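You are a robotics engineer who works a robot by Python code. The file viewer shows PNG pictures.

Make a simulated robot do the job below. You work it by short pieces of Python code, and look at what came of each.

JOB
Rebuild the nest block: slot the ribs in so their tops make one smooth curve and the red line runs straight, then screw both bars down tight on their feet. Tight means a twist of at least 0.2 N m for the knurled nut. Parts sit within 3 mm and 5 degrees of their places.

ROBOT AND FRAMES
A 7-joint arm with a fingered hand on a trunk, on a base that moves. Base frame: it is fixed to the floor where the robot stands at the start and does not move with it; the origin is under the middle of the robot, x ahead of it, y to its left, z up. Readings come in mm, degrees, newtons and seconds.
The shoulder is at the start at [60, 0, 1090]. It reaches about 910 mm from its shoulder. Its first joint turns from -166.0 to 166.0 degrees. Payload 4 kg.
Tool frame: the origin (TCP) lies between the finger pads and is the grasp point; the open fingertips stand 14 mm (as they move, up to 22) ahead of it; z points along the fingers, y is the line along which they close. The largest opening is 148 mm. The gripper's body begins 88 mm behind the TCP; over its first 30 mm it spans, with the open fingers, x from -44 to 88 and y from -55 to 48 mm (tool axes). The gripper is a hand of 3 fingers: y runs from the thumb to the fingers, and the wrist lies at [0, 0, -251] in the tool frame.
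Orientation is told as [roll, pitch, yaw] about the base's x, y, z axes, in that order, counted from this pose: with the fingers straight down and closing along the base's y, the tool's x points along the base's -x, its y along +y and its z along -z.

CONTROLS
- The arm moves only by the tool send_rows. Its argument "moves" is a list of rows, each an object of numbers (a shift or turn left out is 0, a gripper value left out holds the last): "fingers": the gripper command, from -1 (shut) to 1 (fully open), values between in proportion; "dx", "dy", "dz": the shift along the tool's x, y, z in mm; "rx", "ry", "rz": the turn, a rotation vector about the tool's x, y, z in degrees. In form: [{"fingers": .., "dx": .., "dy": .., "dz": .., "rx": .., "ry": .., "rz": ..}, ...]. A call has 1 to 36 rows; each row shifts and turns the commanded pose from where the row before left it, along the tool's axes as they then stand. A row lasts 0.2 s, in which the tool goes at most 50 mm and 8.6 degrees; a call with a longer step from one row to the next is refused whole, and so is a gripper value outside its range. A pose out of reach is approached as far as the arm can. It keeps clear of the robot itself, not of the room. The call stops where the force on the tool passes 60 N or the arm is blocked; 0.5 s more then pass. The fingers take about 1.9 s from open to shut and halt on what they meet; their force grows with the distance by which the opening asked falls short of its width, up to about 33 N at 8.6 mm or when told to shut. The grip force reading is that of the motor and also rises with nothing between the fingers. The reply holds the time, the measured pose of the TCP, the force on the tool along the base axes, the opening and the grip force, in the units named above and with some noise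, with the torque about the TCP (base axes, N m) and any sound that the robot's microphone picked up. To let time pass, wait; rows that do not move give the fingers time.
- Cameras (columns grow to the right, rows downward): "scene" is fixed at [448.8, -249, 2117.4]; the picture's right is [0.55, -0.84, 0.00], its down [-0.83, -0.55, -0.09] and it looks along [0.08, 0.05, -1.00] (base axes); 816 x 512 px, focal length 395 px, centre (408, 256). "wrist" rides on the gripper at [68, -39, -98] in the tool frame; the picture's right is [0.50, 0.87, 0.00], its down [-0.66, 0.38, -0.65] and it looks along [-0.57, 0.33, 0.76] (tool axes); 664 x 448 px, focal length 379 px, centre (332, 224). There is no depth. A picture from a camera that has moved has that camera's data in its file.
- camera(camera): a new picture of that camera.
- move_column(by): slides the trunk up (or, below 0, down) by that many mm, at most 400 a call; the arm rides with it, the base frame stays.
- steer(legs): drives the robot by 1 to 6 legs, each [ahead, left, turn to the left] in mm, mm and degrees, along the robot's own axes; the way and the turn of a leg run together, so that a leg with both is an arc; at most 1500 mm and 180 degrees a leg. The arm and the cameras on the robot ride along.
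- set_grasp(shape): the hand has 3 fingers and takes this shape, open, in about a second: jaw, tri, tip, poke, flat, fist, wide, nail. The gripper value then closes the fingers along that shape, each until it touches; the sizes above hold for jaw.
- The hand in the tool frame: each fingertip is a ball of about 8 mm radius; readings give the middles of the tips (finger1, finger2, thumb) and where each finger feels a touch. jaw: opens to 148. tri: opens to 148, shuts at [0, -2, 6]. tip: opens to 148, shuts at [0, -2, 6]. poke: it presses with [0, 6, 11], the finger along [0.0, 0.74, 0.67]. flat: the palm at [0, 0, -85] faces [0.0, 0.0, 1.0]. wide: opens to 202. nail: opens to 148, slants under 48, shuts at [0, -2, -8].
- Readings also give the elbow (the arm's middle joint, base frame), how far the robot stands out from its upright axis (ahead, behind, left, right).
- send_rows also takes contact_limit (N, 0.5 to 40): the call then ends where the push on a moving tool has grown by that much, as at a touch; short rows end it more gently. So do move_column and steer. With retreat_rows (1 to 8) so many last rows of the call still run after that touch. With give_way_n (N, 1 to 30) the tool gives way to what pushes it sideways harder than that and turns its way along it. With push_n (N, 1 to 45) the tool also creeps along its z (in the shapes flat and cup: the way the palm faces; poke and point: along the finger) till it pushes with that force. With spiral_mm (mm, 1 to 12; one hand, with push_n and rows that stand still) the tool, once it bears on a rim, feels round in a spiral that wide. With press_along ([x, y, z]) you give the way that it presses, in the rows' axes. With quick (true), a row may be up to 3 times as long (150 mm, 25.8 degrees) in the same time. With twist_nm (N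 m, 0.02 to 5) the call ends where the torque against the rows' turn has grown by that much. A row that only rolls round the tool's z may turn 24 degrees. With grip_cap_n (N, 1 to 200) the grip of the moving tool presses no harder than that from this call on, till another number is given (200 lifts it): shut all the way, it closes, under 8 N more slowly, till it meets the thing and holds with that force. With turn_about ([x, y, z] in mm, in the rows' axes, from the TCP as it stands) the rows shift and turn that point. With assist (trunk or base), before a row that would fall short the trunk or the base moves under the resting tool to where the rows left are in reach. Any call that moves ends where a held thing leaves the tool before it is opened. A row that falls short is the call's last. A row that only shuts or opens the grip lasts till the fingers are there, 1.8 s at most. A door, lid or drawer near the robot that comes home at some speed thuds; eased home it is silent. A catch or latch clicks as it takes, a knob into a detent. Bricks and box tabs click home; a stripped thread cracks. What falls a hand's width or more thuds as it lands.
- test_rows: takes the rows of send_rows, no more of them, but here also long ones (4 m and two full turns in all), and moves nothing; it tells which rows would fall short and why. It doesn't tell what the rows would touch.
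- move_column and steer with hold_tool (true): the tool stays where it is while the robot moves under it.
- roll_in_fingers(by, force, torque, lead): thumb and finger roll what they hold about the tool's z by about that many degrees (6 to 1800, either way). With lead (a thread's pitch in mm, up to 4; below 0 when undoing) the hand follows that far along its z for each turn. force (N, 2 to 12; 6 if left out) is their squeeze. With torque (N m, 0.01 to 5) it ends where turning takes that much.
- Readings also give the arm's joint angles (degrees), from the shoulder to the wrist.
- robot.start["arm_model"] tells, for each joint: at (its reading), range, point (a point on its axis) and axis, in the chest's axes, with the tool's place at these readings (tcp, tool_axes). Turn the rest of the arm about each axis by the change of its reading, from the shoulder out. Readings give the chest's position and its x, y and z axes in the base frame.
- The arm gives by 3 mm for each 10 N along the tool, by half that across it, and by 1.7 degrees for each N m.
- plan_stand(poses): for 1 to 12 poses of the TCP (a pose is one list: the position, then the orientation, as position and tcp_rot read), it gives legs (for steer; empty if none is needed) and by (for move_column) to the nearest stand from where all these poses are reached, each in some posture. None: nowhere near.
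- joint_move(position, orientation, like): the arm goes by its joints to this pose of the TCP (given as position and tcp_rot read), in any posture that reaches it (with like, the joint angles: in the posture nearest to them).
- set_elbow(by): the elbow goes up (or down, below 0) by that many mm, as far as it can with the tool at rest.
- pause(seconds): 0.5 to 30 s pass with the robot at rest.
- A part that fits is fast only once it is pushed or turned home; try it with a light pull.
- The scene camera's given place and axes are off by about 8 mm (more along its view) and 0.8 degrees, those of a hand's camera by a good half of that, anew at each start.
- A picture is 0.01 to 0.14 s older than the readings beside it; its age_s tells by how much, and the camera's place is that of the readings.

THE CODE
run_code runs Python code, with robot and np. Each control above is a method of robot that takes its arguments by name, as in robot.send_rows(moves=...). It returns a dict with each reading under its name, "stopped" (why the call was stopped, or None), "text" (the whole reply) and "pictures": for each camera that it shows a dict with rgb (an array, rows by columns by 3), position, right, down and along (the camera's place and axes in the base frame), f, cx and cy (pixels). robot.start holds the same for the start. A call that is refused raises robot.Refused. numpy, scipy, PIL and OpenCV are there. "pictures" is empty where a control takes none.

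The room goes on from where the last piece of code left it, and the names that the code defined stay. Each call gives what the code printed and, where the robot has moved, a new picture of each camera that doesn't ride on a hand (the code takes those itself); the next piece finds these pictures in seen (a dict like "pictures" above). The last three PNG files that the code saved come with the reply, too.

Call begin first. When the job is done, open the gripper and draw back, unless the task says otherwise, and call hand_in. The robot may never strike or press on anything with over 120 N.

Request:
begin()

```text
The code runs in /workdir/runs/start0.
t: 0.0
position: [366.4, -152.6, 1199.4]
tcp_rot: [-0.1, 0.0, 0.0]
force: [-0.1, -1.1, -0.2]
torque: [0.01, -0.02, -0.02]
opening: 147.8
gripper_force: 0.1
shape: jaw
fingertips: [[70.8, 41.1, 6.3], [-71.3, 41.0, 6.1], [0.0, -82.1, 5.8]]
joint angles: [-32.4, -6.0, -54.0, 96.0, -4.9, 87.6, -111.2]
elbow: [62.3, -31.9, 1428.5]
trunk travel left (down, up): [-525.0, 65.0]
robot x, y, heading: [0.2, -0.9, 0.2]
stands out: [448.0, 285.0, 309.0, 261.0]
chest position: [0.6, -0.2, 1090.0]
chest axes: [[1.0, 0.0, 0.0], [0.0, 1.0, 0.0], [0.0, 0.0, 1.0]]
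at 0 s; pictures: scene
```

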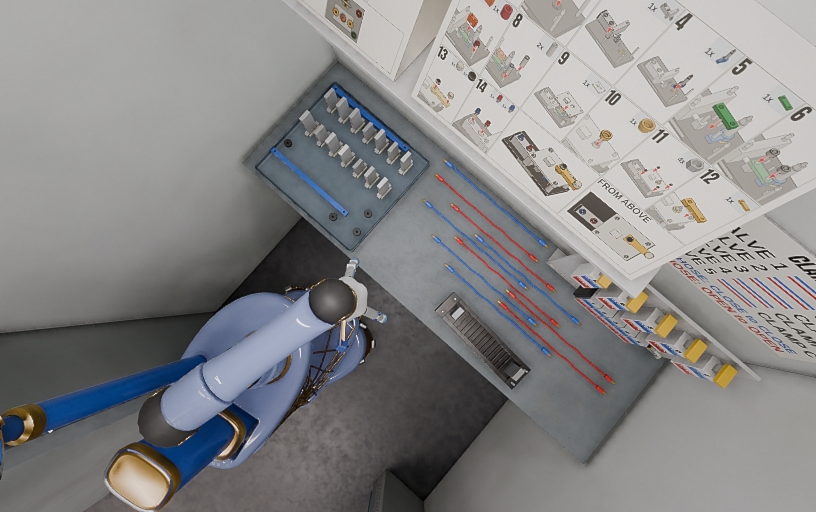

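```python
from PIL import Image
import json
print(robot.start.keys())
print({k:v for k,v in robot.start.items() if k not in('pictures','text')})
p=robot.start['pictures']['scene']
print({k:v for k,v in p.items() if k!='rgb'})
im=Image.fromarray(p['rgb'])
im.crop((230,50,450,270)).resize((1100,1100),Image.BICUBIC).save('a.png')
im.crop((410,270,560,410)).resize((1050,980),Image.BICUBIC).save('b.png')
r=robot.camera(camera='wrist')
print({k:v for k,v in r['pictures']['wrist'].items() if k!='rgb'})
Image.fromarray(r['pictures']['wrist']['rgb']).save('c.png')
```

```text
dict_keys(['stopped', 'text', 't', 'position', 'tcp_rot', 'force', 'torque', 'opening', 'gripper_force', 'shape', 'fingertips', 'joint angles', 'elbow', 'trunk travel left (down, up)', 'robot x, y, heading', 'stands out', 'chest position', 'chest axes', 'pictures', 'arm_model'])
{'stopped': None, 't': 0.0, 'position': [366.4, -152.6, 1199.4], 'tcp_rot': [-0.1, 0.0, 0.0], 'force': [-0.1, -1.1, -0.2], 'torque': [0.01, -0.02, -0.02], 'opening': 147.8, 'gripper_force': 0.1, 'shape': 'jaw', 'fingertips': [[70.8, 41.1, 6.3], [-71.3, 41.0, 6.1], [0.0, -82.1, 5.8]], 'joint angles': [-32.4, -6.0, -54.0, 96.0, -4.9, 87.6, -111.2], 'elbow': [62.3, -31.9, 1428.5], 'trunk travel left (down, up)': [-525.0, 65.0], 'robot x, y, heading': [0.2, -0.9, 0.2], 'stands out': [448.0, 285.0, 309.0, 261.0], 'chest position': [0.6, -0.2, 1090.0], 'chest axes': [[1.0, 0.0, 0.0], [0.0, 1.0, 0.0], [0.0, 0.0, 1.0]], 'arm_model': {'at': [-32.4, -6.03, -54.01, 96.01, -4.88, 87.58, -111.24], 'range': [[-164.0, 164.0], [-84.0, 118.0], [-147.0, 147.0], [2.0, 147.0], [-164.0, 164.0], [-115.0, 115.0], [-172.0, 172.0]], 'point': [[60.0, 0.0, -161.7], [60.0, 0.0, 0.2], [51.0, -5.7, 100.6], [64.0, -32.5, 337.2], [160.7, -73.4, 369.1], [365.4, -153.1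, 359.7], [365.4, -153.0, 289.7]], 'axis': [[0.0, 0.0, -1.0], [-0.5358, 0.8443, 0.0], [-0.0888, -0.0564, 0.9945], [0.3645, 0.9273, 0.0851], [0.9312, -0.3621, -0.0428], [0.3624, 0.932, 0.0002], [-0.0004, 0.0003, -1.0]], 'slides': [False, False, False, False, False, False, False], 'tcp': [365.3, -153.0, 109.0], 'tool_axes': [[-1.0, 0.0001, 0.0004], [0.0001, 1.0, 0.0003], [-0.0004, 0.0003, -1.0]]}}
{'position': array([ 448.8, -249. , 2117.4]), 'right': array([ 0.5489, -0.8359,  0.    ]), 'down': array([-0.8325, -0.5467, -0.0899]), 'along': array([ 0.0751,  0.0493, -0.996 ]), 'f': 394.8, 'cx': 408.0, 'cy': 256.0, 'age_s': 0.075}
{'position': array([ 297.3, -190.8, 1297. ]), 'right': array([-4.997e-01,  8.662e-01,  6.000e-04]), 'down': array([0.656 , 0.3779, 0.6533]), 'along': array([ 0.5657,  0.3269, -0.7571]), 'f': 378.6, 'cx': 332.0, 'cy': 224.0, 'age_s': 0.015}
at 0 s; pictures: a.png, b.png, c.png
```

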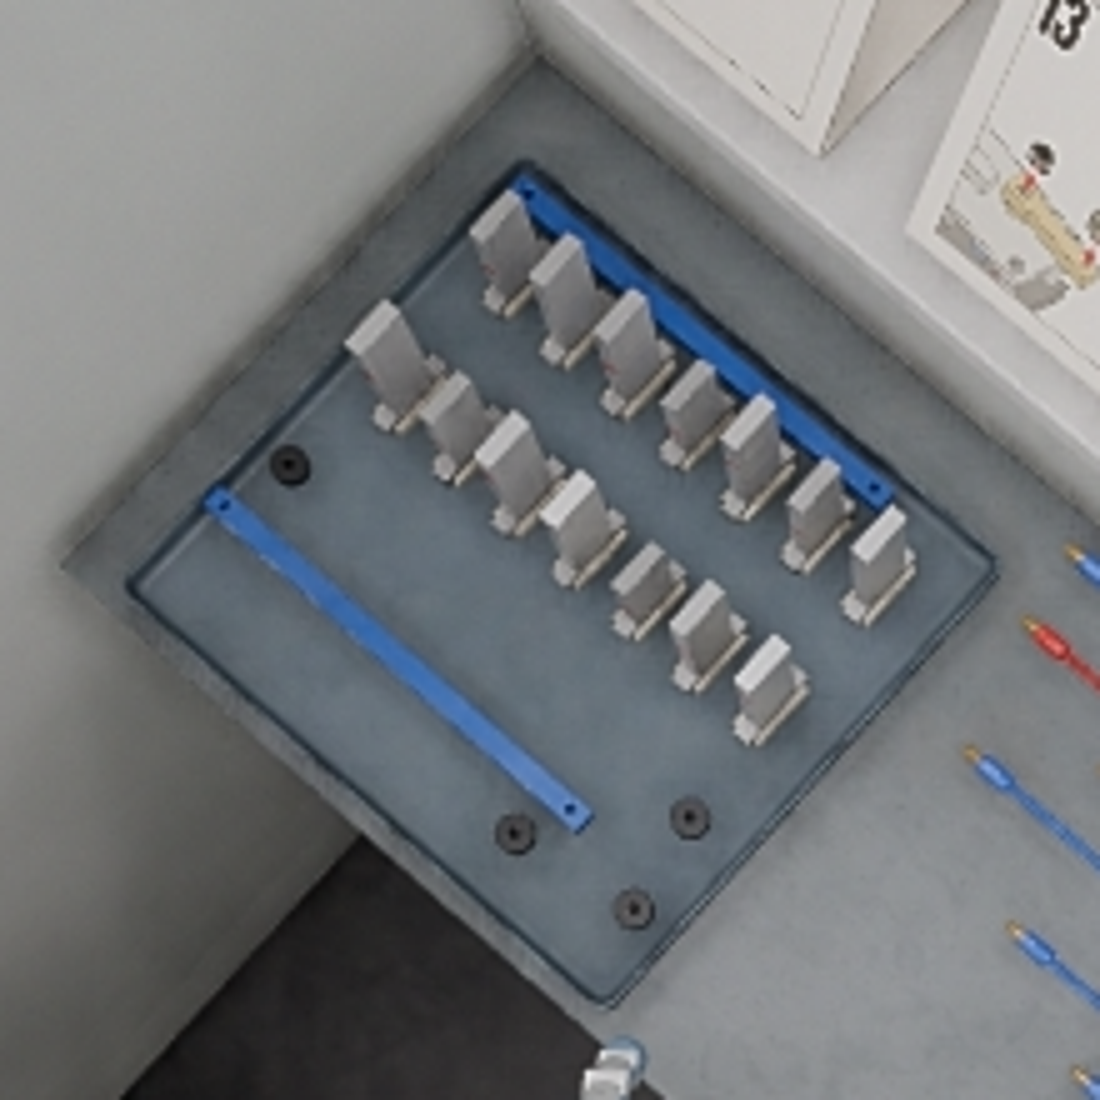

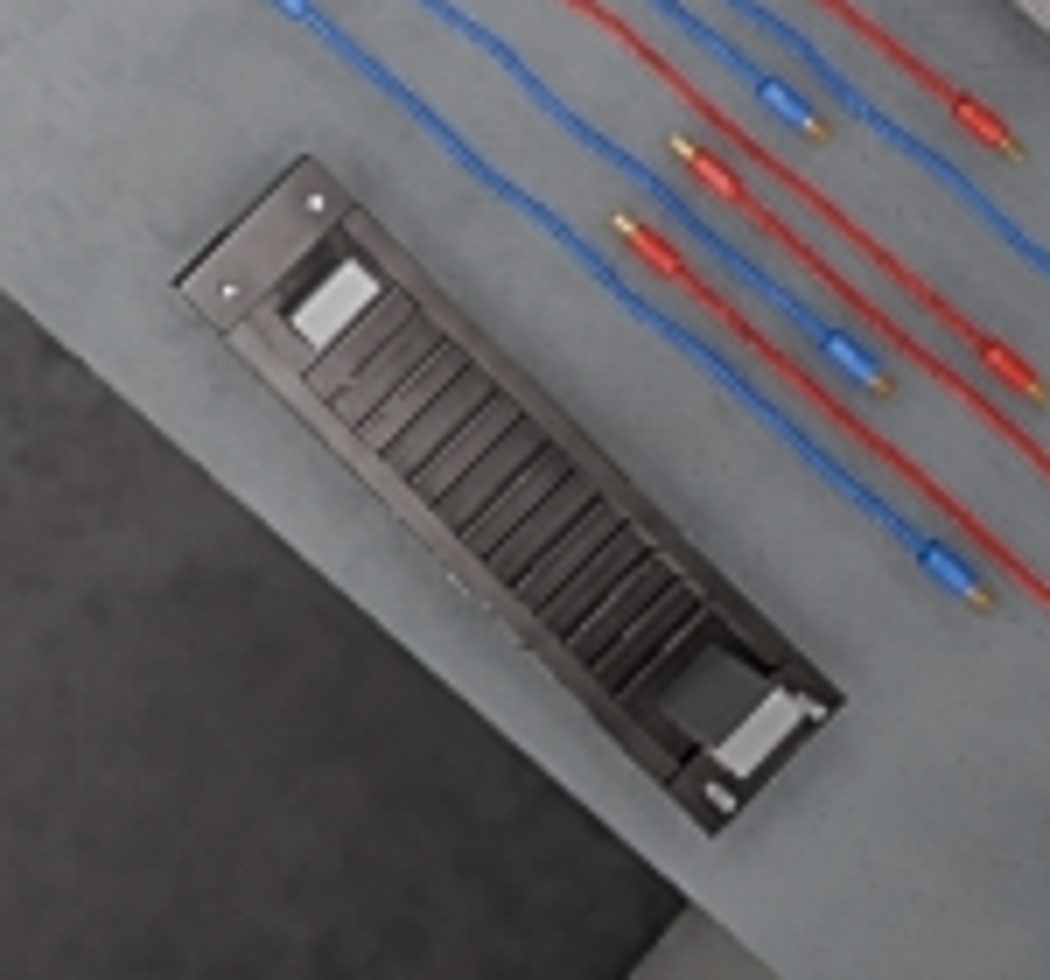

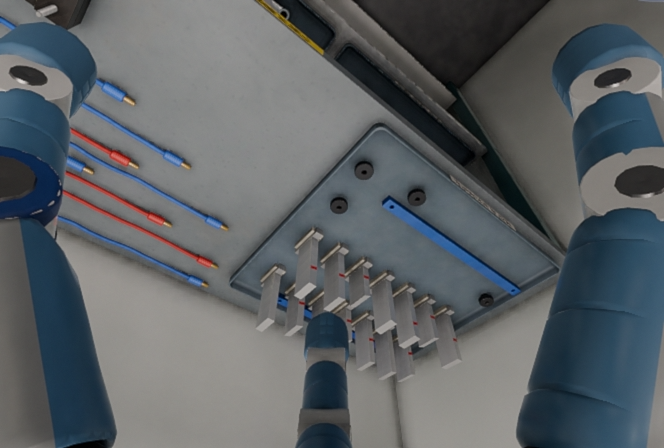

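```python
from scipy.spatial.transform import Rotation as Rot
import cv2, time, pickle
np.set_printoptions(precision=2,suppress=True,linewidth=160)
def ray(p,u,v):
    d=np.array(p['along'])+np.array(p['right'])*(u-p['cx'])/p['f']+np.array(p['down'])*(v-p['cy'])/p['f']
    return np.array(p['position'],float),d/np.linalg.norm(d)
def onz(p,u,v,z):
    o,d=ray(p,u,v); return o+d*(z-o[2])/d[2]
def proj(p,X):
    X=np.array(X,float)-np.array(p['position'])
    z=X@np.array(p['along'])
    return np.stack([p['cx']+p['f']*(X@np.array(p['right']))/z,p['cy']+p['f']*(X@np.array(p['down']))/z],-1)
def tri(obs):
    A=np.zeros((3,3));b=np.zeros(3)
    for p,u,v in obs:
        o,d=ray(p,u,v);M=np.eye(3)-np.outer(d,d);A+=M;b+=M@o
    X=np.linalg.solve(A,b)
    return X,[np.round(proj(p,X)-[u,v],1) for p,u,v in obs]
S0=robot.start['pictures']['scene']; W0=r['pictures']['wrist']
for a,b in [((368,213.5),(339,205)),((357,232),(364,170)),((333,216.5),(416,197)),((288,143),(486,300)),((344,211.5),(390,204))]:
    print(tri([(S0,*a),(W0,*b)]))
```

```text
(array([589.81,  -5.55, 854.2 ]), [array([1.1, 0.3]), array([2.5, 0.5])])
(array([519.67,  -8.61, 855.46]), [array([0.8, 0.1]), array([1.8, 0.3])])
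(array([520.41,  84.2 , 853.7 ]), [array([ 1.2, -0. ]), array([2.8, 0. ])])
(array([642.62, 345.26, 856.22]), [array([ 1.5, -0.2]), array([ 2.7, -0.1])])
(array([554.45,  64.57, 845.52]), [array([1.5, 0.1]), array([3.3, 0.3])])
at 0 s; pictures: none, as the robot has not moved
```

```python
def ortho(p,z,x0,x1,y0,y1,s=1.0,grid=50):
    # picture: up = +x, left = +y
    H=int((x1-x0)*s);W=int((y1-y0)*s)
    xs=x1-(np.arange(H)+.5)/s; ys=y1-(np.arange(W)+.5)/s
    X=np.stack([np.repeat(xs[:,None],W,1),np.repeat(ys[None],H,0),np.full((H,W),z)],-1)
    uv=proj(p,X).astype(np.float32)
    o=cv2.remap(p['rgb'],uv[...,0]-.5,uv[...,1]-.5,cv2.INTER_CUBIC)
    if grid:
        for x in np.arange(np.ceil(x0/grid)*grid,x1,grid):
            v=int((x1-x)*s); cv2.line(o,(0,v),(10,v),(255,255,0),1); cv2.putText(o,str(int(x)),(12,v+4),0,.4,(255,255,0),1)
        for y in np.arange(np.ceil(y0/grid)*grid,y1,grid):
            u=int((y1-y)*s); cv2.line(o,(u,0),(u,10),(255,255,0),1); cv2.putText(o,str(int(y)),(u-12,22),0,.4,(255,255,0),1)
    return o
def save(a,n): Image.fromarray(a).save(n)
save(ortho(S0,850,150,1050,-1050,550,0.9,100),'a.png')
```

```text
at 0 s; pictures: a.png
```

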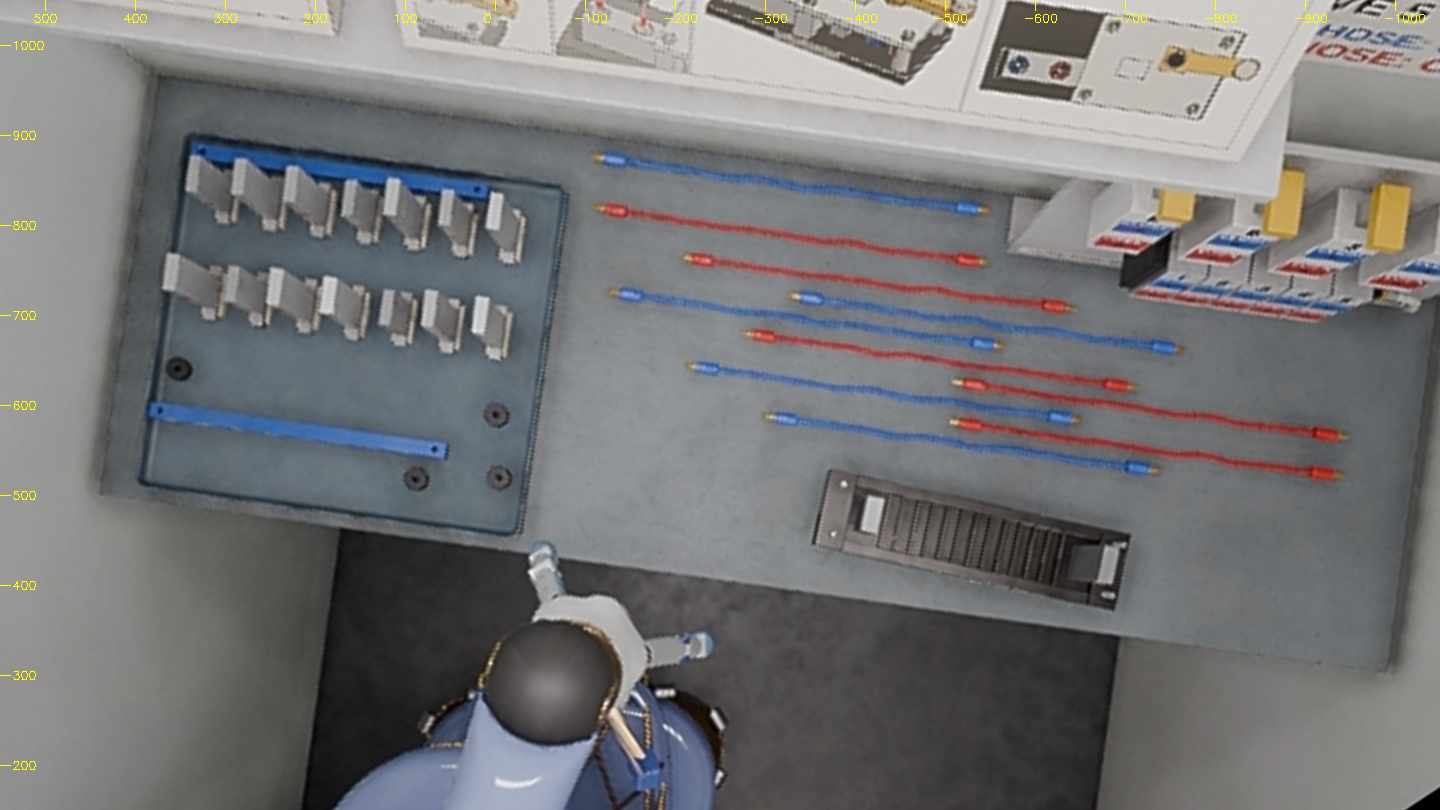

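```python
import datetime
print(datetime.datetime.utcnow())
R0=np.diag([-1.,1,-1])
def Rm(rpy): return Rot.from_euler('xyz',rpy,degrees=True).as_matrix()@R0
def rpy(R): return Rot.from_matrix(R@R0).as_euler('xyz',degrees=True)
last=robot.start
def upd(r):
    global last
    last=r; return r
def brief(r=None):
    r=r or last
    print('t',r['t'],'pos',r['position'],'rot',r['tcp_rot'],'F',r['force'],'T',r['torque'],'open',r['opening'],'gf',r['gripper_force'],'stop',r['stopped'])
def send(moves,**k): return upd(robot.send_rows(moves=moves,**k))
for sh in ['jaw','tri','tip','nail']:
    r=upd(robot.set_grasp(shape=sh)); print(sh,r['opening'],r['fingertips'])
    for g in [0,-0.3,-0.5,-0.75,-1]:
        r=send([{'fingers':g}]); print('  ',g,r['opening'],r['gripper_force'],r['fingertips'])
        if g==-0.5:
            save(robot.camera(camera='wrist')['pictures']['wrist']['rgb'],f'sh_{sh}.png')
print(r['text'])
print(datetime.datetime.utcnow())
```

```text
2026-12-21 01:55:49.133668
jaw 147.8 [[70.8, 41.1, 6.3], [-71.3, 41.0, 6.1], [0.0, -82.1, 5.8]]
   0 73.0 0.0 [[38.3, 22.3, 6.2], [-38.4, 22.0, 5.9], [0.2, -45.3, 6.4]]
   -0.3 50.6 0.0 [[28.9, 16.8, 6.5], [-28.8, 16.8, 6.1], [-0.3, -33.3, 6.4]]
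   -0.5 37.2 0.1 [[20.5, 12.3, 4.8], [-20.8, 12.4, 5.1], [0.1, -25.4, 4.7]]
   -0.75 17.9 0.1 [[13.6, 7.7, 6.9], [-14.7, 7.9, 5.6], [-0.1, -16.7, 6.3]]
   -1 0.1 33.1 [[4.4, 2.6, 6.0], [-5.1, 2.8, 6.3], [0.0, -4.9, 4.8]]
tri 137.4 [[66.2, 38.4, 8.2], [-66.1, 38.0, 8.7], [0.3, -78.1, 7.5]]
   0 73.7 0.1 [[38.2, 22.2, 5.7], [-37.7, 22.6, 6.2], [0.2, -45.0, 5.8]]
   -0.3 51.3 0.0 [[28.2, 16.3, 5.7], [-27.3, 17.3, 5.9], [-0.4, -33.1, 6.2]]
   -0.5 34.7 0.0 [[21.6, 13.5, 6.1], [-21.6, 13.0, 6.1], [0.6, -26.2, 6.1]]
   -0.75 18.1 0.0 [[10.0, 4.9, 3.3], [-10.1, 4.3, 3.2], [-1.2, -14.2, 4.4]]
   -1 0.0 33.4 [[5.1, 1.9, 5.6], [-5.0, 3.1, 5.8], [0.1, -5.4, 4.4]]
tip 147.8 [[65.8, 37.9, 7.7], [-66.1, 38.0, 8.3], [0.0, -77.6, 8.9]]
   0 73.2 0.0 [[37.7, 21.6, 5.6], [-37.8, 22.1, 6.1], [-0.2, -45.2, 5.6]]
   -0.3 48.0 0.1 [[27.1, 15.8, 5.6], [-27.0, 15.6, 6.4], [0.2, -33.1, 6.4]]
   -0.5 34.7 0.0 [[18.5, 11.1, 4.6], [-17.9, 10.9, 4.8], [0.6, -23.1, 4.7]]
   -0.75 18.8 0.0 [[13.3, 7.7, 4.9], [-12.5, 8.0, 5.0], [0.1, -17.0, 4.9]]
   -1 0.0 32.9 [[4.8, 3.6, 4.9], [-5.0, 4.5, 5.2], [-0.1, -5.2, 5.2]]
nail 140.3 [[62.8, 35.9, 8.8], [-62.8, 36.9, 9.2], [0.1, -77.4, 7.7]]
   0 71.2 0.0 [[37.0, 20.7, 5.2], [-36.6, 21.4, 5.4], [0.2, -45.2, 5.7]]
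   -0.3 51.6 0.0 [[29.0, 16.7, -4.6], [-28.7, 16.9, -5.7], [-0.5, -33.8, -5.6]]
   -0.5 36.6 0.0 [[20.1, 12.3, -8.6], [-20.7, 12.2, -8.8], [0.1, -26.0, -9.4]]
   -0.75 17.9 0.1 [[13.8, 8.8, -9.0], [-12.9, 7.1, -9.1], [0.6, -16.9, -8.6]]
   -1 0.1 32.7 [[5.1, 3.2, -7.7], [-5.4, 3.7, -9.2], [-0.4, -6.1, -9.0]]
t: 31.6
position: [366.4, -152.6, 1199.4]
tcp_rot: [-0.1, 0.0, 0.0]
force: [0.3, 0.2, -0.9]
mean force: [-0.24, 0.16, -0.01]
torque: [-0.01, 0.0, -0.01]
opening: 0.1
gripper_force: 32.7
shape: nail
fingertips: [[5.1, 3.2, -7.7], [-5.4, 3.7, -9.2], [-0.4, -6.1, -9.0]]
joint angles: [-32.4, -6.0, -54.0, 96.0, -4.9, 87.6, -111.2]
elbow: [62.3, -31.9, 1428.5]
joints allow a turn about the tool's z of: [280.0, -110.0]
trunk travel left (down, up): [-525.0, 65.0]
robot x, y, heading: [0.2, -0.9, 0.2]
stands out: [423.0, 285.0, 309.0, 261.0]
chest position: [0.6, -0.2, 1090.0]
chest axes: [[1.0, 0.0, 0.0], [0.0, 1.0, 0.0], [0.0, 0.0, 1.0]]
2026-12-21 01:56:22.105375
at 32 s; pictures: scene, sh_tri.png, sh_tip.png, sh_nail.png
```

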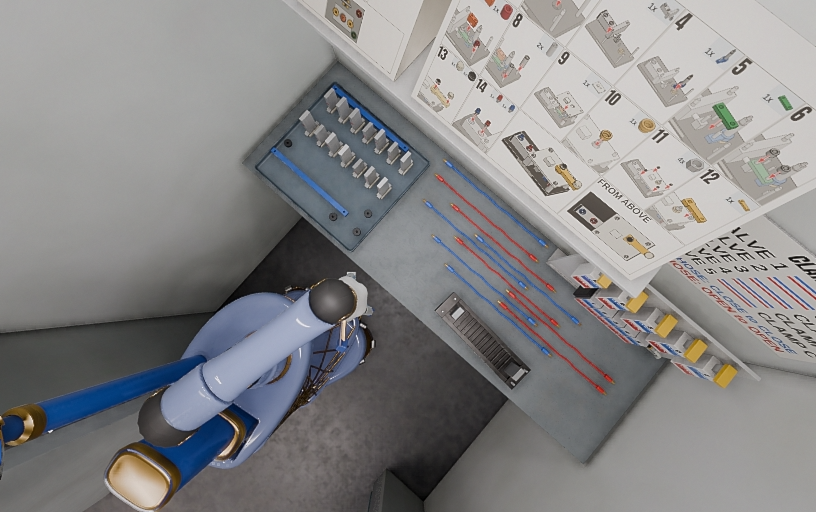

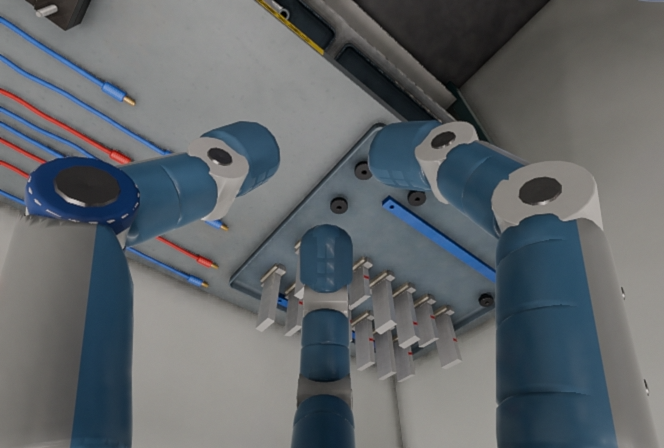

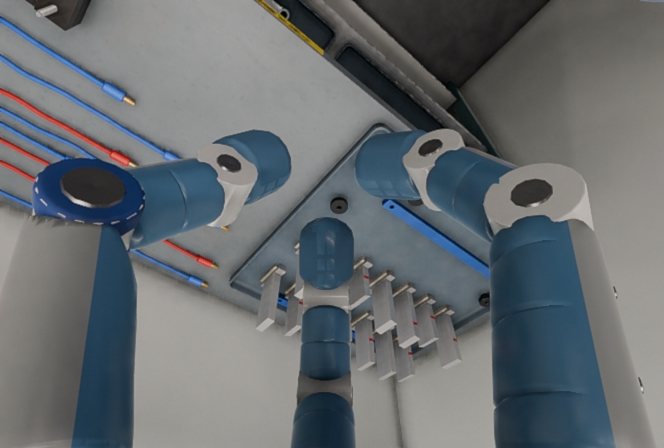

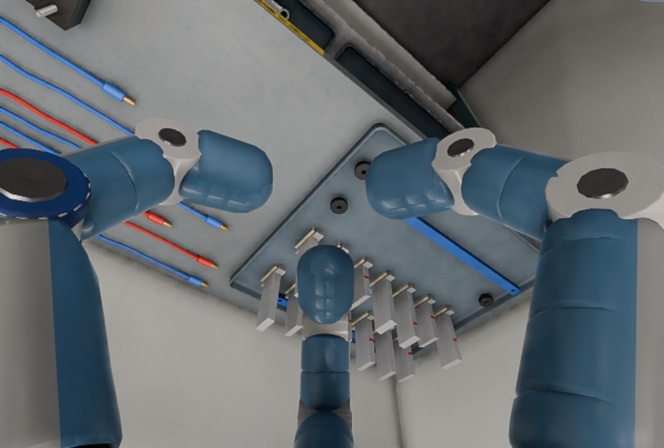

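```python
def cur():
    return np.array(last['position'],float),Rm(last['tcp_rot'])
def rows_to(p0,Ra,p1,Rb,step=40,astep=7.5,n=None):
    p0=np.array(p0,float);p1=np.array(p1,float)
    rv=Rot.from_matrix(Ra.T@Rb).as_rotvec(degrees=True)
    if n is None: n=max(1,int(np.ceil(max(np.linalg.norm(p1-p0)/step,np.linalg.norm(rv)/astep))))
    rows=[];R=Ra.copy();dR=Rot.from_rotvec(rv/n,degrees=True).as_matrix()
    for i in range(n):
        d=R.T@((p1-p0)/n)
        rows.append(dict(dx=d[0],dy=d[1],dz=d[2],rx=rv[0]/n,ry=rv[1]/n,rz=rv[2]/n))
        R=R@dR
    return [{k:float(v) for k,v in r.items()} for r in rows]
def goto(p,o=None,step=40,astep=7.5,quiet=False,**k):
    p0,Ra=cur()
    Rb=Ra if o is None else (o if np.shape(o)==(3,3) else Rm(o))
    rows=rows_to(p0,Ra,p,Rb,step,astep)
    for i in range(0,len(rows),36):
        r=send(rows[i:i+36],**k)
        if r['stopped']: break
    if not quiet or r['stopped']: brief(r)
    return r
def test(p,o):
    p0,Ra=cur(); Rb=(o if np.shape(o)==(3,3) else Rm(o))
    rows=rows_to(p0,Ra,p,Rb,45,8)
    if len(rows)>36: rows=rows_to(p0,Ra,p,Rb,n=36)
    return robot.test_rows(moves=rows)['text']
PIC={}
def shot(name,up=2,flip=False):
    r=robot.camera(camera='wrist'); p=r['pictures']['wrist']
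    p=dict(p); p['tcp']=list(last['position']); p['rot']=list(last['tcp_rot']); p['tips']=last['fingertips']
    PIC[name]=p
    im=Image.fromarray(p['rgb']); im=im.resize((im.width*up,im.height*up),Image.BICUBIC)
    if flip: im=im.rotate(180)
    im.save(name+'.png'); return p
upd(robot.set_grasp(shape='jaw'))
print(test([380,-500,1080],[0,0,-42]))
goto([380,-500,1080],[0,0,-42])
shot('b1')
print(last['text'])
```

```text
every row is in reach
fingertips at the last pose, as now bent (base frame): [[354.0, -424.0, 1072.0], [457.0, -517.0, 1072.0], [325.0, -560.0, 1072.0]]
t 35.2 pos [378.9, -500.8, 1078.8] rot [0.0, 0.2, -41.9] F [0.9, -0.2, -0.4] T [0.02, -0.02, -0.01] open 147.9 gf 0.1 stop None
t: 35.2
position: [378.9, -500.8, 1078.8]
tcp_rot: [0.0, 0.2, -41.9]
force: [0.9, -0.2, -0.4]
torque: [0.02, -0.02, -0.01]
opening: 147.9
gripper_force: 0.1
shape: jaw
fingertips: [[70.6, 40.7, 5.4], [-69.7, 41.3, 6.9], [0.9, -82.1, 6.4]]
joint angles: [39.4, 53.9, -52.8, 43.1, 40.2, 95.8, -120.7]
elbow: [262.3, -205.5, 1271.0]
joints allow a turn about the tool's z of: [300.0, -50.0]
trunk travel left (down, up): [-525.0, 65.0]
robot x, y, heading: [0.2, -0.8, 0.2]
stands out: [469.0, 285.0, 308.0, 573.0]
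chest position: [0.7, -0.2, 1089.9]
chest axes: [[1.0, 0.0, -0.0001], [0.0, 1.0, 0.0], [0.0001, 0.0, 1.0]]
at 35 s; pictures: scene, b1.png
```

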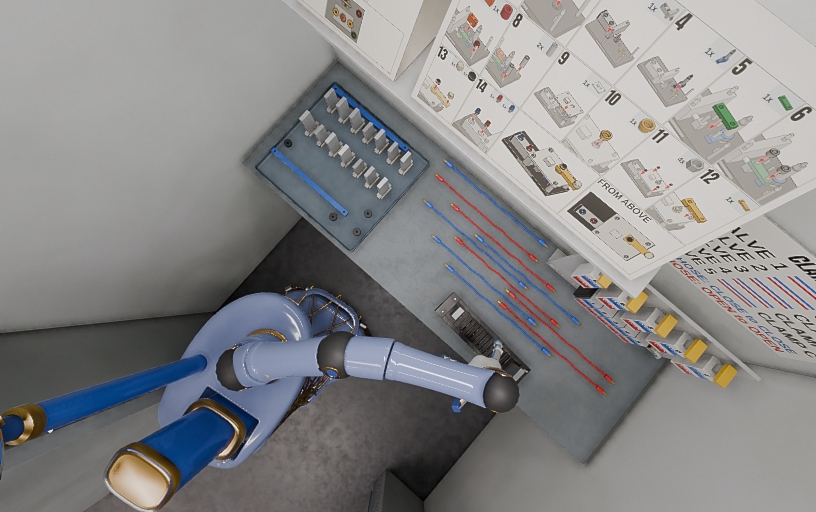

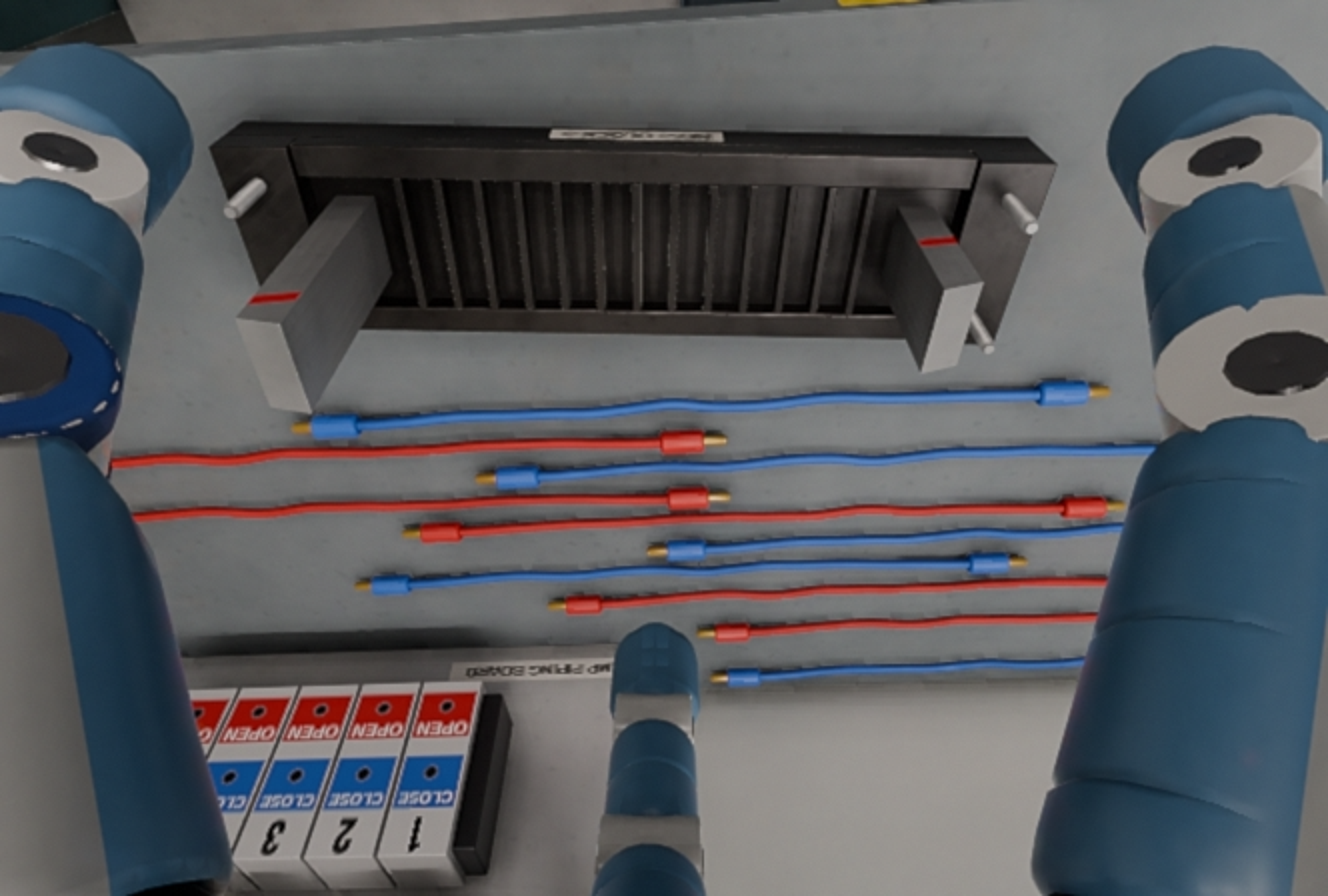

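```python
def view(p,name,box=None,s=None,gamma=1.0,marks=None,lines=None,tick=20,flip=False):
    if isinstance(p,str): p=PIC[p]
    a=p['rgb']; H,W=a.shape[:2]
    if box is None: box=(0,0,W,H)
    x0,y0,x1,y1=[int(v) for v in box]; x0=max(x0,0);y0=max(y0,0);x1=min(x1,W);y1=min(y1,H)
    if s is None: s=max(1,min(1400//(x1-x0),1000//(y1-y0)))
    c=a[y0:y1,x0:x1].astype(np.float32)/255
    c=(np.clip(c,0,1)**gamma*255).astype(np.uint8)
    c=cv2.resize(c,None,fx=s,fy=s,interpolation=cv2.INTER_CUBIC)
    if flip: c=c[::-1,::-1].copy()
    h,w=c.shape[:2]
    def T(u,v):
        u=(u-x0)*s;v=(v-y0)*s
        if flip: u=w-u;v=h-v
        return (u-.5,v-.5)
    def I(u,v): 
        u,v=T(u,v); return (int(round(u*16)),int(round(v*16)))
    if lines is not None:
        for A,B in lines:
            a_,b_=proj(p,A),proj(p,B)
            cv2.line(c,I(*a_),I(*b_),(0,255,0),1,cv2.LINE_AA,4)
    if marks is not None:
        for X in marks:
            q=proj(p,X); cv2.circle(c,I(*q),3*16,(0,255,255),1,cv2.LINE_AA,4)
    if tick:
        for u in range((x0//tick+1)*tick,x1,tick):
            U=int(T(u,y0)[0]); cv2.line(c,(U,0),(U,8),(255,255,0),1); cv2.putText(c,str(u),(U-12,20),0,.35,(255,255,0),1)
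        for v in range((y0//tick+1)*tick,y1,tick):
            V=int(T(x0,v)[1]); cv2.line(c,(0,V),(8,V),(255,255,0),1); cv2.putText(c,str(v),(10,V+4),0,.35,(255,255,0),1)
    save(c,name+'.png'); return c
CAMT=np.array([68,-39,-98.])
def tcp_for_cam(cpos,R): return np.array(cpos)-R@CAMT
# camera looking straight down: pitch the tool about the camera's right axis
def Rlook(az,tilt):
    # az: heading of the view from +x, tilt: angle of the view from straight down
    R=Rm([0,0,az-30])
    ax=np.array([-np.sin(np.radians(az)),np.cos(np.radians(az)),0])
    return Rot.from_rotvec(ax*(40.8-tilt),degrees=True).as_matrix()@R
R=Rlook(-12,15)
P=tcp_for_cam([400,-510,1140],R); print(P,rpy(R))
print(test(P,R))
goto(P,R); shot('b2'); view('b2','a',gamma=.7)
```

```text
[ 427.27 -516.03 1017.65] [-13.59  22.14 -44.67]
would fall short: row 2, 3, 4 (row 2: the arm is stretched; short by 18.0 mm and 6.0 degrees; no clear posture reaches the last pose from here; it does with the base 0.0 mm ahead and -200.0 to the left; it does with the tool turned by [-19.0, -23.0, 6.0] degrees about the base axes; with assist the robot looks for a place from which the rows are in reach)
fingertips at the last pose, as now bent (base frame): [[404.0, -438.0, 1030.0], [496.0, -530.0, 977.0], [374.0, -577.0, 1030.0]]
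t 36.2 pos [391.2, -504.9, 1061.6] rot [-3.5, 6.2, -42.1] F [0.1, -0.1, 0.0] T [0.03, 0.02, 0.01] open 147.9 gf 0.1 stop None
at 36 s; pictures: scene, b2.png, a.png
```

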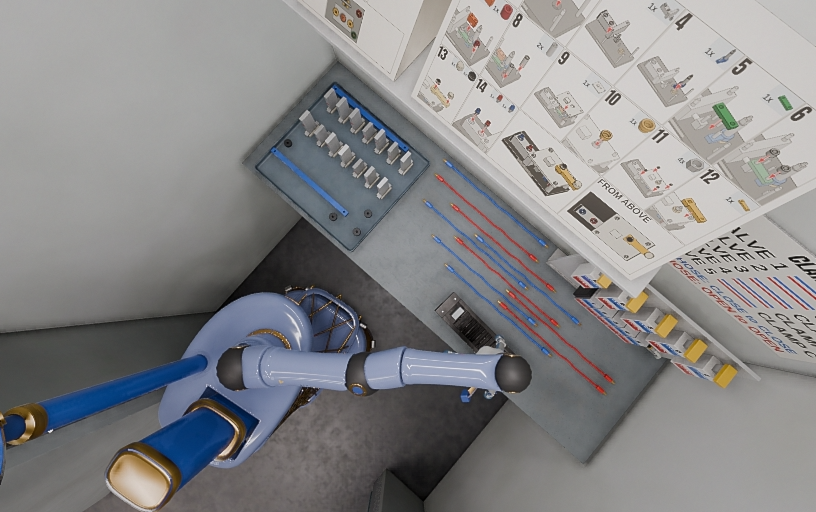

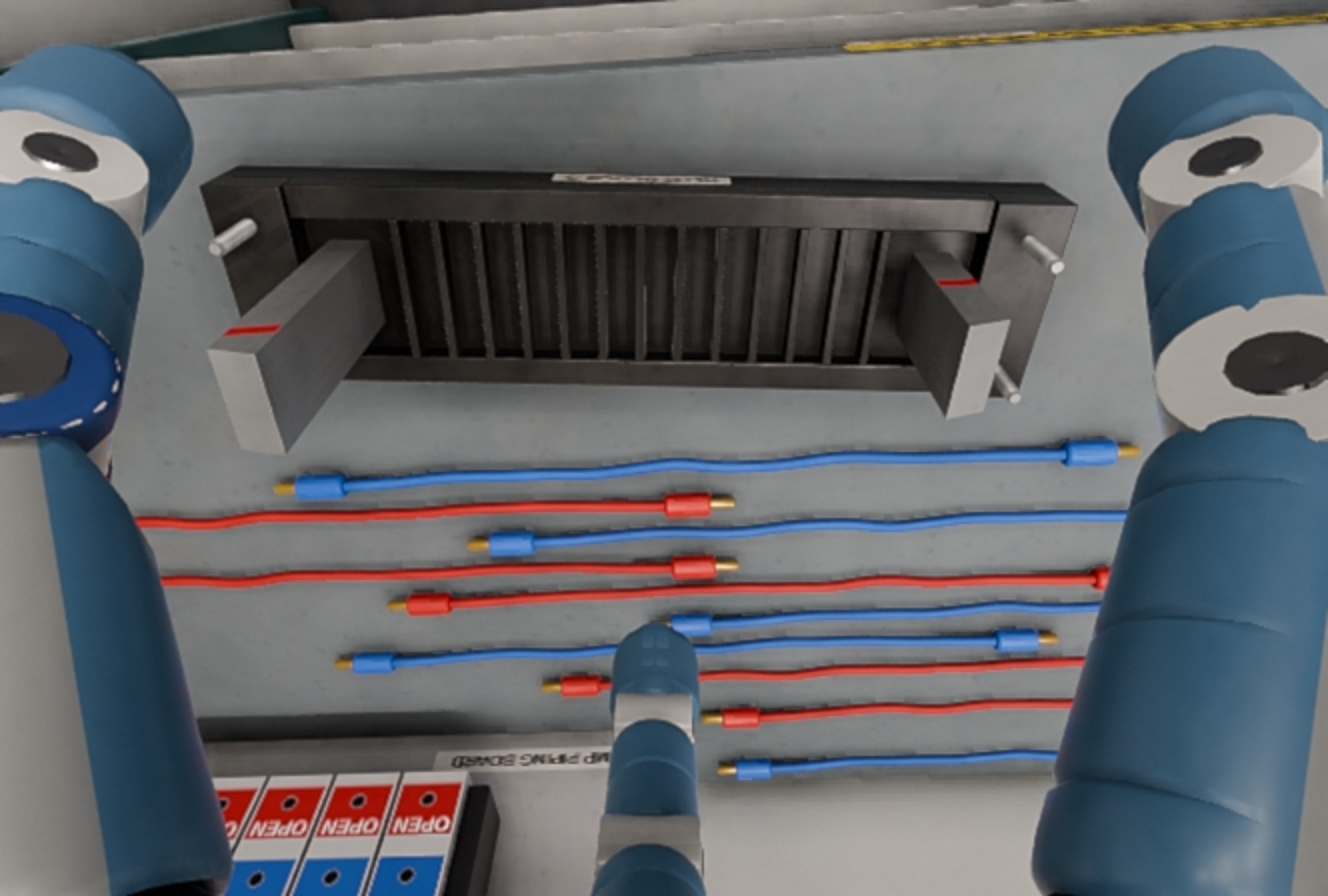

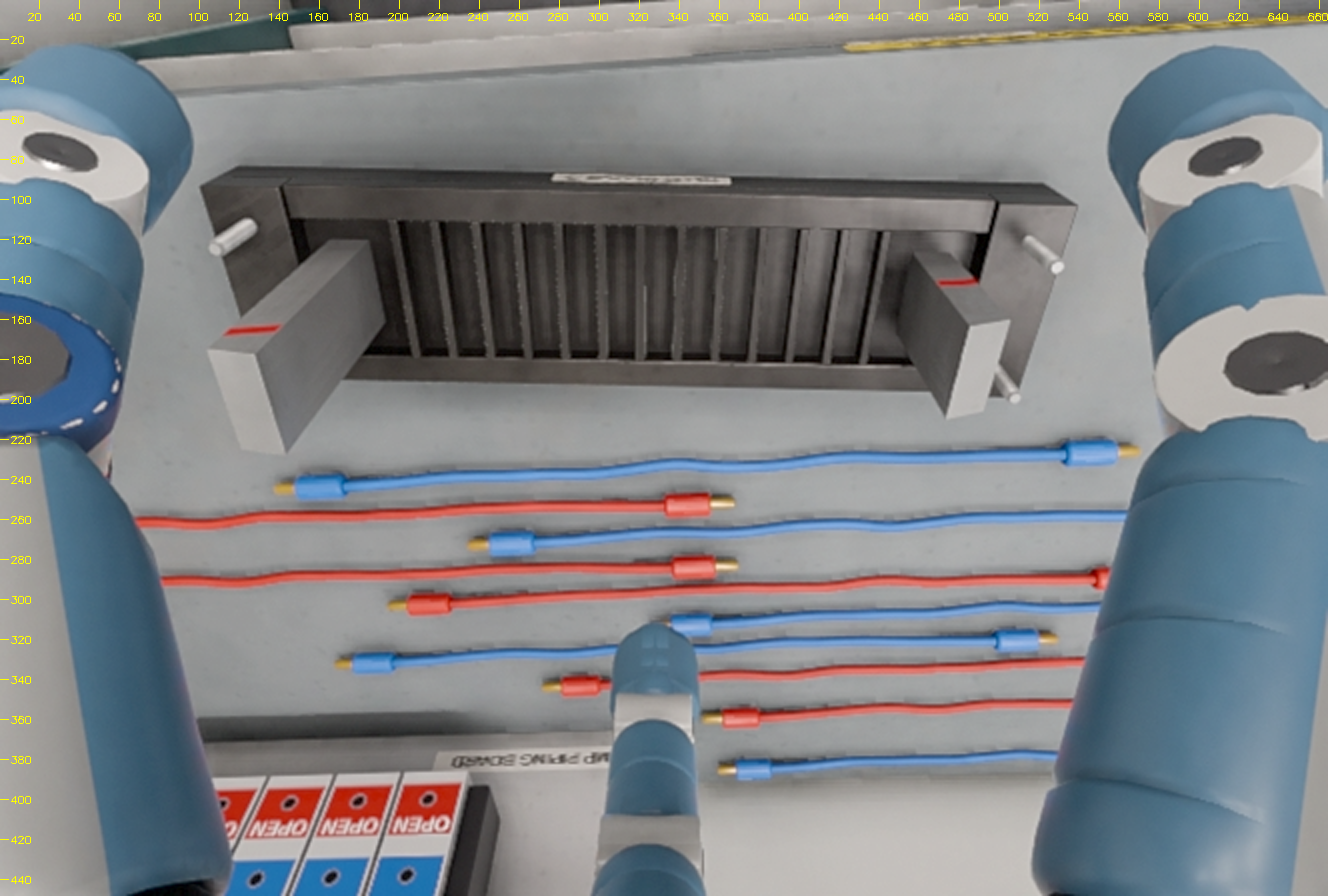

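```python
S=seen['scene']
a=ortho(S,0,-700,900,-1200,700,0.6,100); a=((a/255.)**.6*255).astype(np.uint8); save(a,'a.png')
view('b1','b',box=(100,50,540,220),gamma=.55)
print(last['text'])
```

```text
t: 36.2
position: [391.2, -504.9, 1061.6]
tcp_rot: [-3.5, 6.2, -42.1]
force: [0.1, -0.1, 0.0]
torque: [0.03, 0.02, 0.01]
opening: 147.9
gripper_force: 0.1
shape: jaw
fingertips: [[70.6, 40.7, 5.4], [-69.7, 41.3, 6.9], [0.9, -82.1, 6.4]]
joint angles: [51.1, 68.0, -54.2, 8.4, 46.4, 111.7, -108.2]
elbow: [238.2, -268.3, 1197.6]
out of reach, approached as far as the arm can: row 2 (row 2: the arm is stretched; short by 17.0 mm and 6.0 degrees)
joints allow a turn about the tool's z of: [280.0, -60.0]
trunk travel left (down, up): [-525.0, 65.0]
robot x, y, heading: [0.2, -0.9, 0.2]
stands out: [481.0, 285.0, 308.0, 577.0]
chest position: [-0.5, -0.1, 1089.1]
chest axes: [[1.0, 0.0, 0.0001], [0.0, 1.0, 0.0003], [-0.0001, -0.0003, 1.0]]
at 36 s; pictures: a.png, b.png
```

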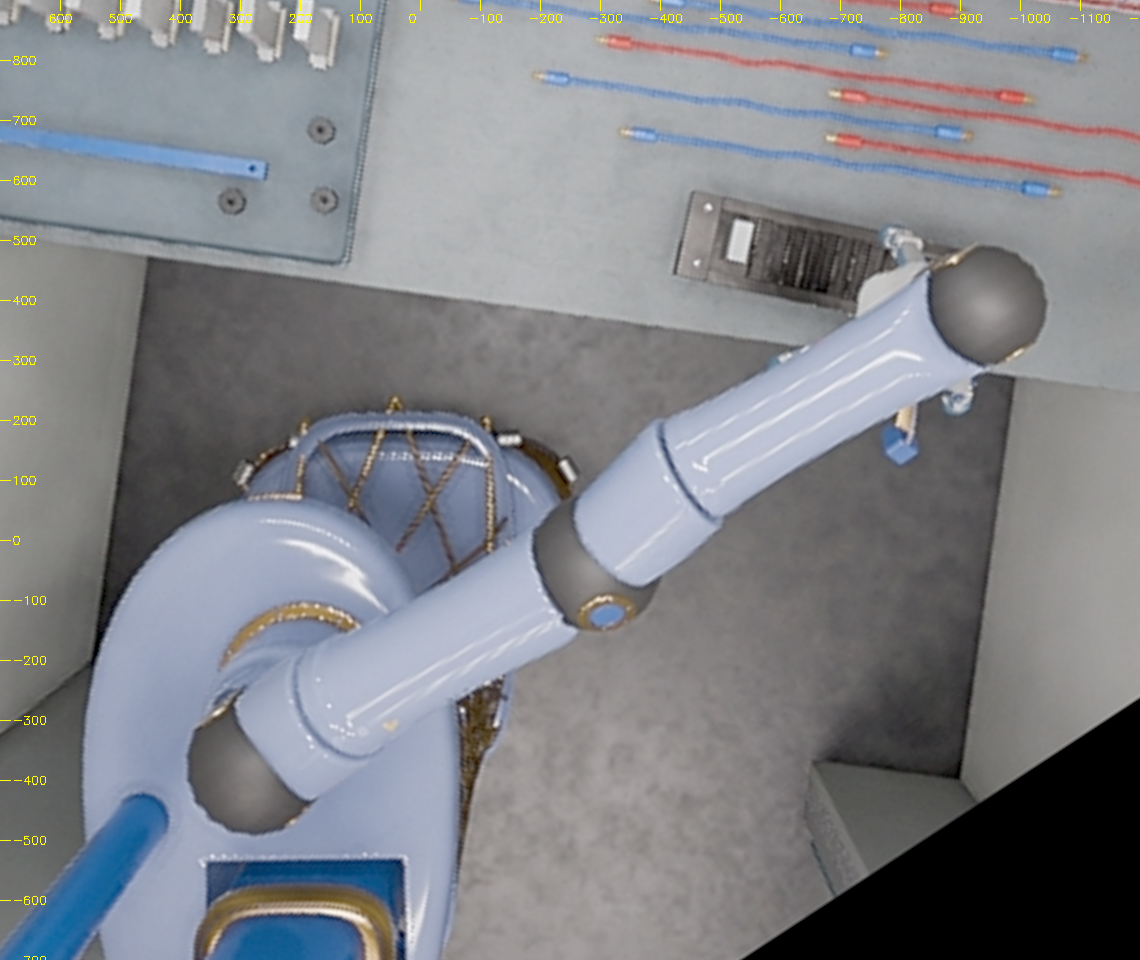

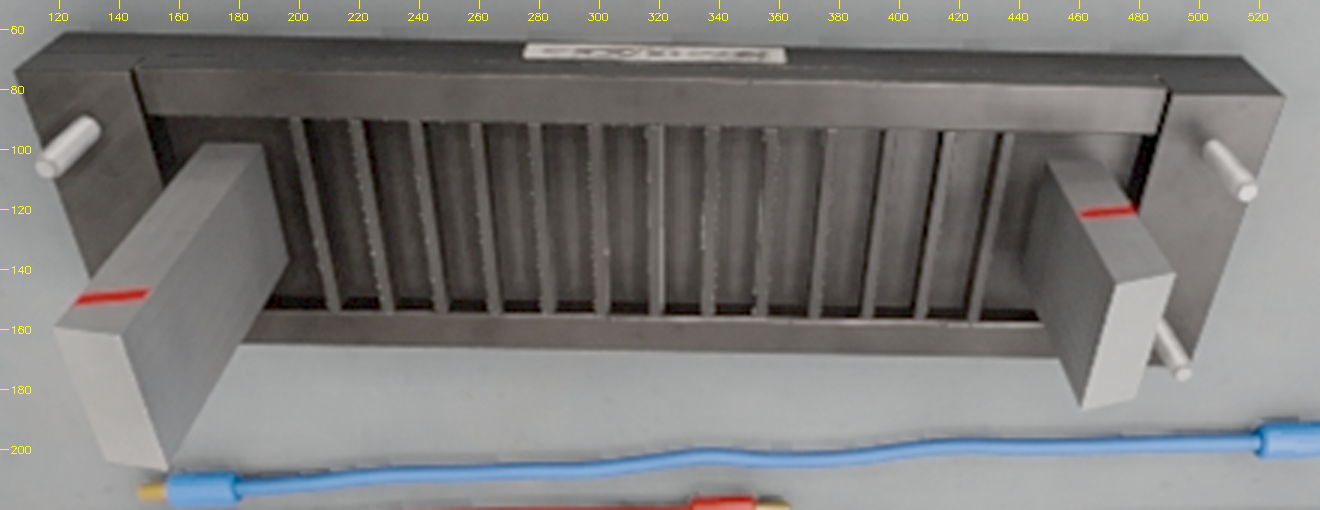

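```python
r=upd(robot.steer(legs=[[10,-330,-8]],hold_tool=True)); print(r['text'])
```

```text
t: 37.2
position: [391.4, -505.0, 1061.3]
tcp_rot: [-3.3, 6.0, -42.2]
force: [0.2, -0.5, 0.2]
torque: [-0.04, -0.02, 0.02]
opening: 147.9
gripper_force: 0.2
shape: jaw
fingertips: [[70.6, 40.7, 5.4], [-69.7, 41.3, 6.9], [0.9, -82.1, 6.4]]
joint angles: [53.6, 69.7, -52.7, 2.1, 46.9, 114.0, -105.4]
elbow: [229.0, -277.6, 1186.2]
trunk travel left (down, up): [-523.0, 67.0]
robot x, y, heading: [2.4, -5.0, -0.2]
stands out: [482.0, 285.0, 308.0, 574.0]
chest position: [-0.1, -3.8, 1087.6]
chest axes: [[1.0, -0.0018, -0.0001], [0.0018, 1.0, 0.0003], [0.0001, -0.0003, 1.0]]
cut short: leg 1
at 37 s; pictures: scene
```

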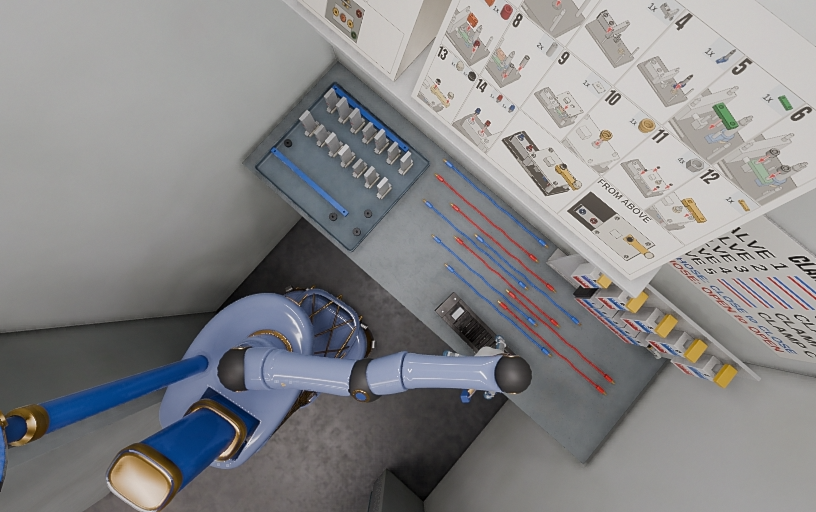

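```python
goto([400,-200,1120],[0,0,-42])
r=upd(robot.steer(legs=[[10,-330,-8]])); print(r['text'])
```

```text
t 37.4 pos [391.4, -504.8, 1061.5] rot [-3.3, 6.0, -42.2] F [0.7, -0.2, 0.3] T [0.02, 0.02, -0.01] open 147.9 gf 0.0 stop None
t: 40.1
position: [302.9, -889.7, 1061.3]
tcp_rot: [-3.4, 6.2, -50.3]
force: [0.2, 0.0, 0.3]
torque: [-0.01, -0.02, -0.01]
opening: 147.9
gripper_force: 0.2
shape: jaw
fingertips: [[70.6, 40.7, 5.4], [-69.7, 41.3, 6.9], [0.9, -82.1, 6.4]]
joint angles: [53.8, 69.9, -52.5, 1.5, 47.0, 114.3, -105.1]
elbow: [173.0, -646.2, 1182.2]
trunk travel left (down, up): [-523.0, 67.0]
robot x, y, heading: [-14.6, -339.8, -8.4]
stands out: [483.0, 299.0, 310.0, 573.0]
chest position: [-13.2, -337.9, 1087.8]
chest axes: [[0.9897, -0.1433, -0.0005], [0.1433, 0.9897, -0.0002], [0.0005, 0.0001, 1.0]]
at 40 s; pictures: scene
```

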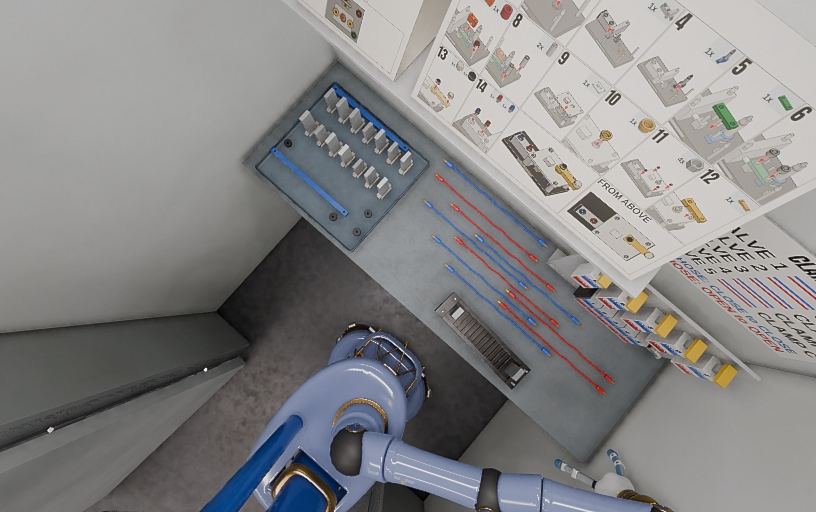

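```python
class Short(Exception): pass
def goto(p,o=None,step=40,astep=7.5,quiet=False,tol=6,**k):
    p0,Ra=cur()
    Rb=Ra if o is None else (o if np.shape(o)==(3,3) else Rm(o))
    rows=rows_to(p0,Ra,p,Rb,step,astep)
    for i in range(0,len(rows),36):
        r=send(rows[i:i+36],**k)
        if r['stopped']: break
    if not quiet or r['stopped']: brief(r)
    if 'contact_limit' not in k and (r['stopped'] or np.linalg.norm(np.array(r['position'])-p)>tol):
        print(r['text']); raise Short('did not arrive')
    return r
print(test([270,-820,1075],last['tcp_rot']))
print(test([330,-600,1100],[0,0,-42]))
```

```text
would fall short: row 1, 2 (row 1: joint 4, 6 at its end (1 is at the shoulder); short by 39.0 mm and 0.0 degrees; another posture of the arm reaches the last pose; with assist the robot looks for a place from which the rows are in reach)
fingertips at the last pose, as now bent (base frame): [[255.0, -738.0, 1074.0], [345.0, -846.0, 1060.0], [206.0, -872.0, 1074.0]]
would fall short: row 1, 2, 3, 4, 5, 6, 7 (row 1: joint 4, 6 at its end (1 is at the shoulder); short by 42.0 mm and 2.0 degrees; another posture of the arm reaches the last pose; with assist the robot looks for a place from which the rows are in reach)
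fingertips at the last pose, as now bent (base frame): [[305.0, -521.0, 1094.0], [409.0, -615.0, 1094.0], [275.0, -660.0, 1094.0]]
at 40 s; pictures: scene
```

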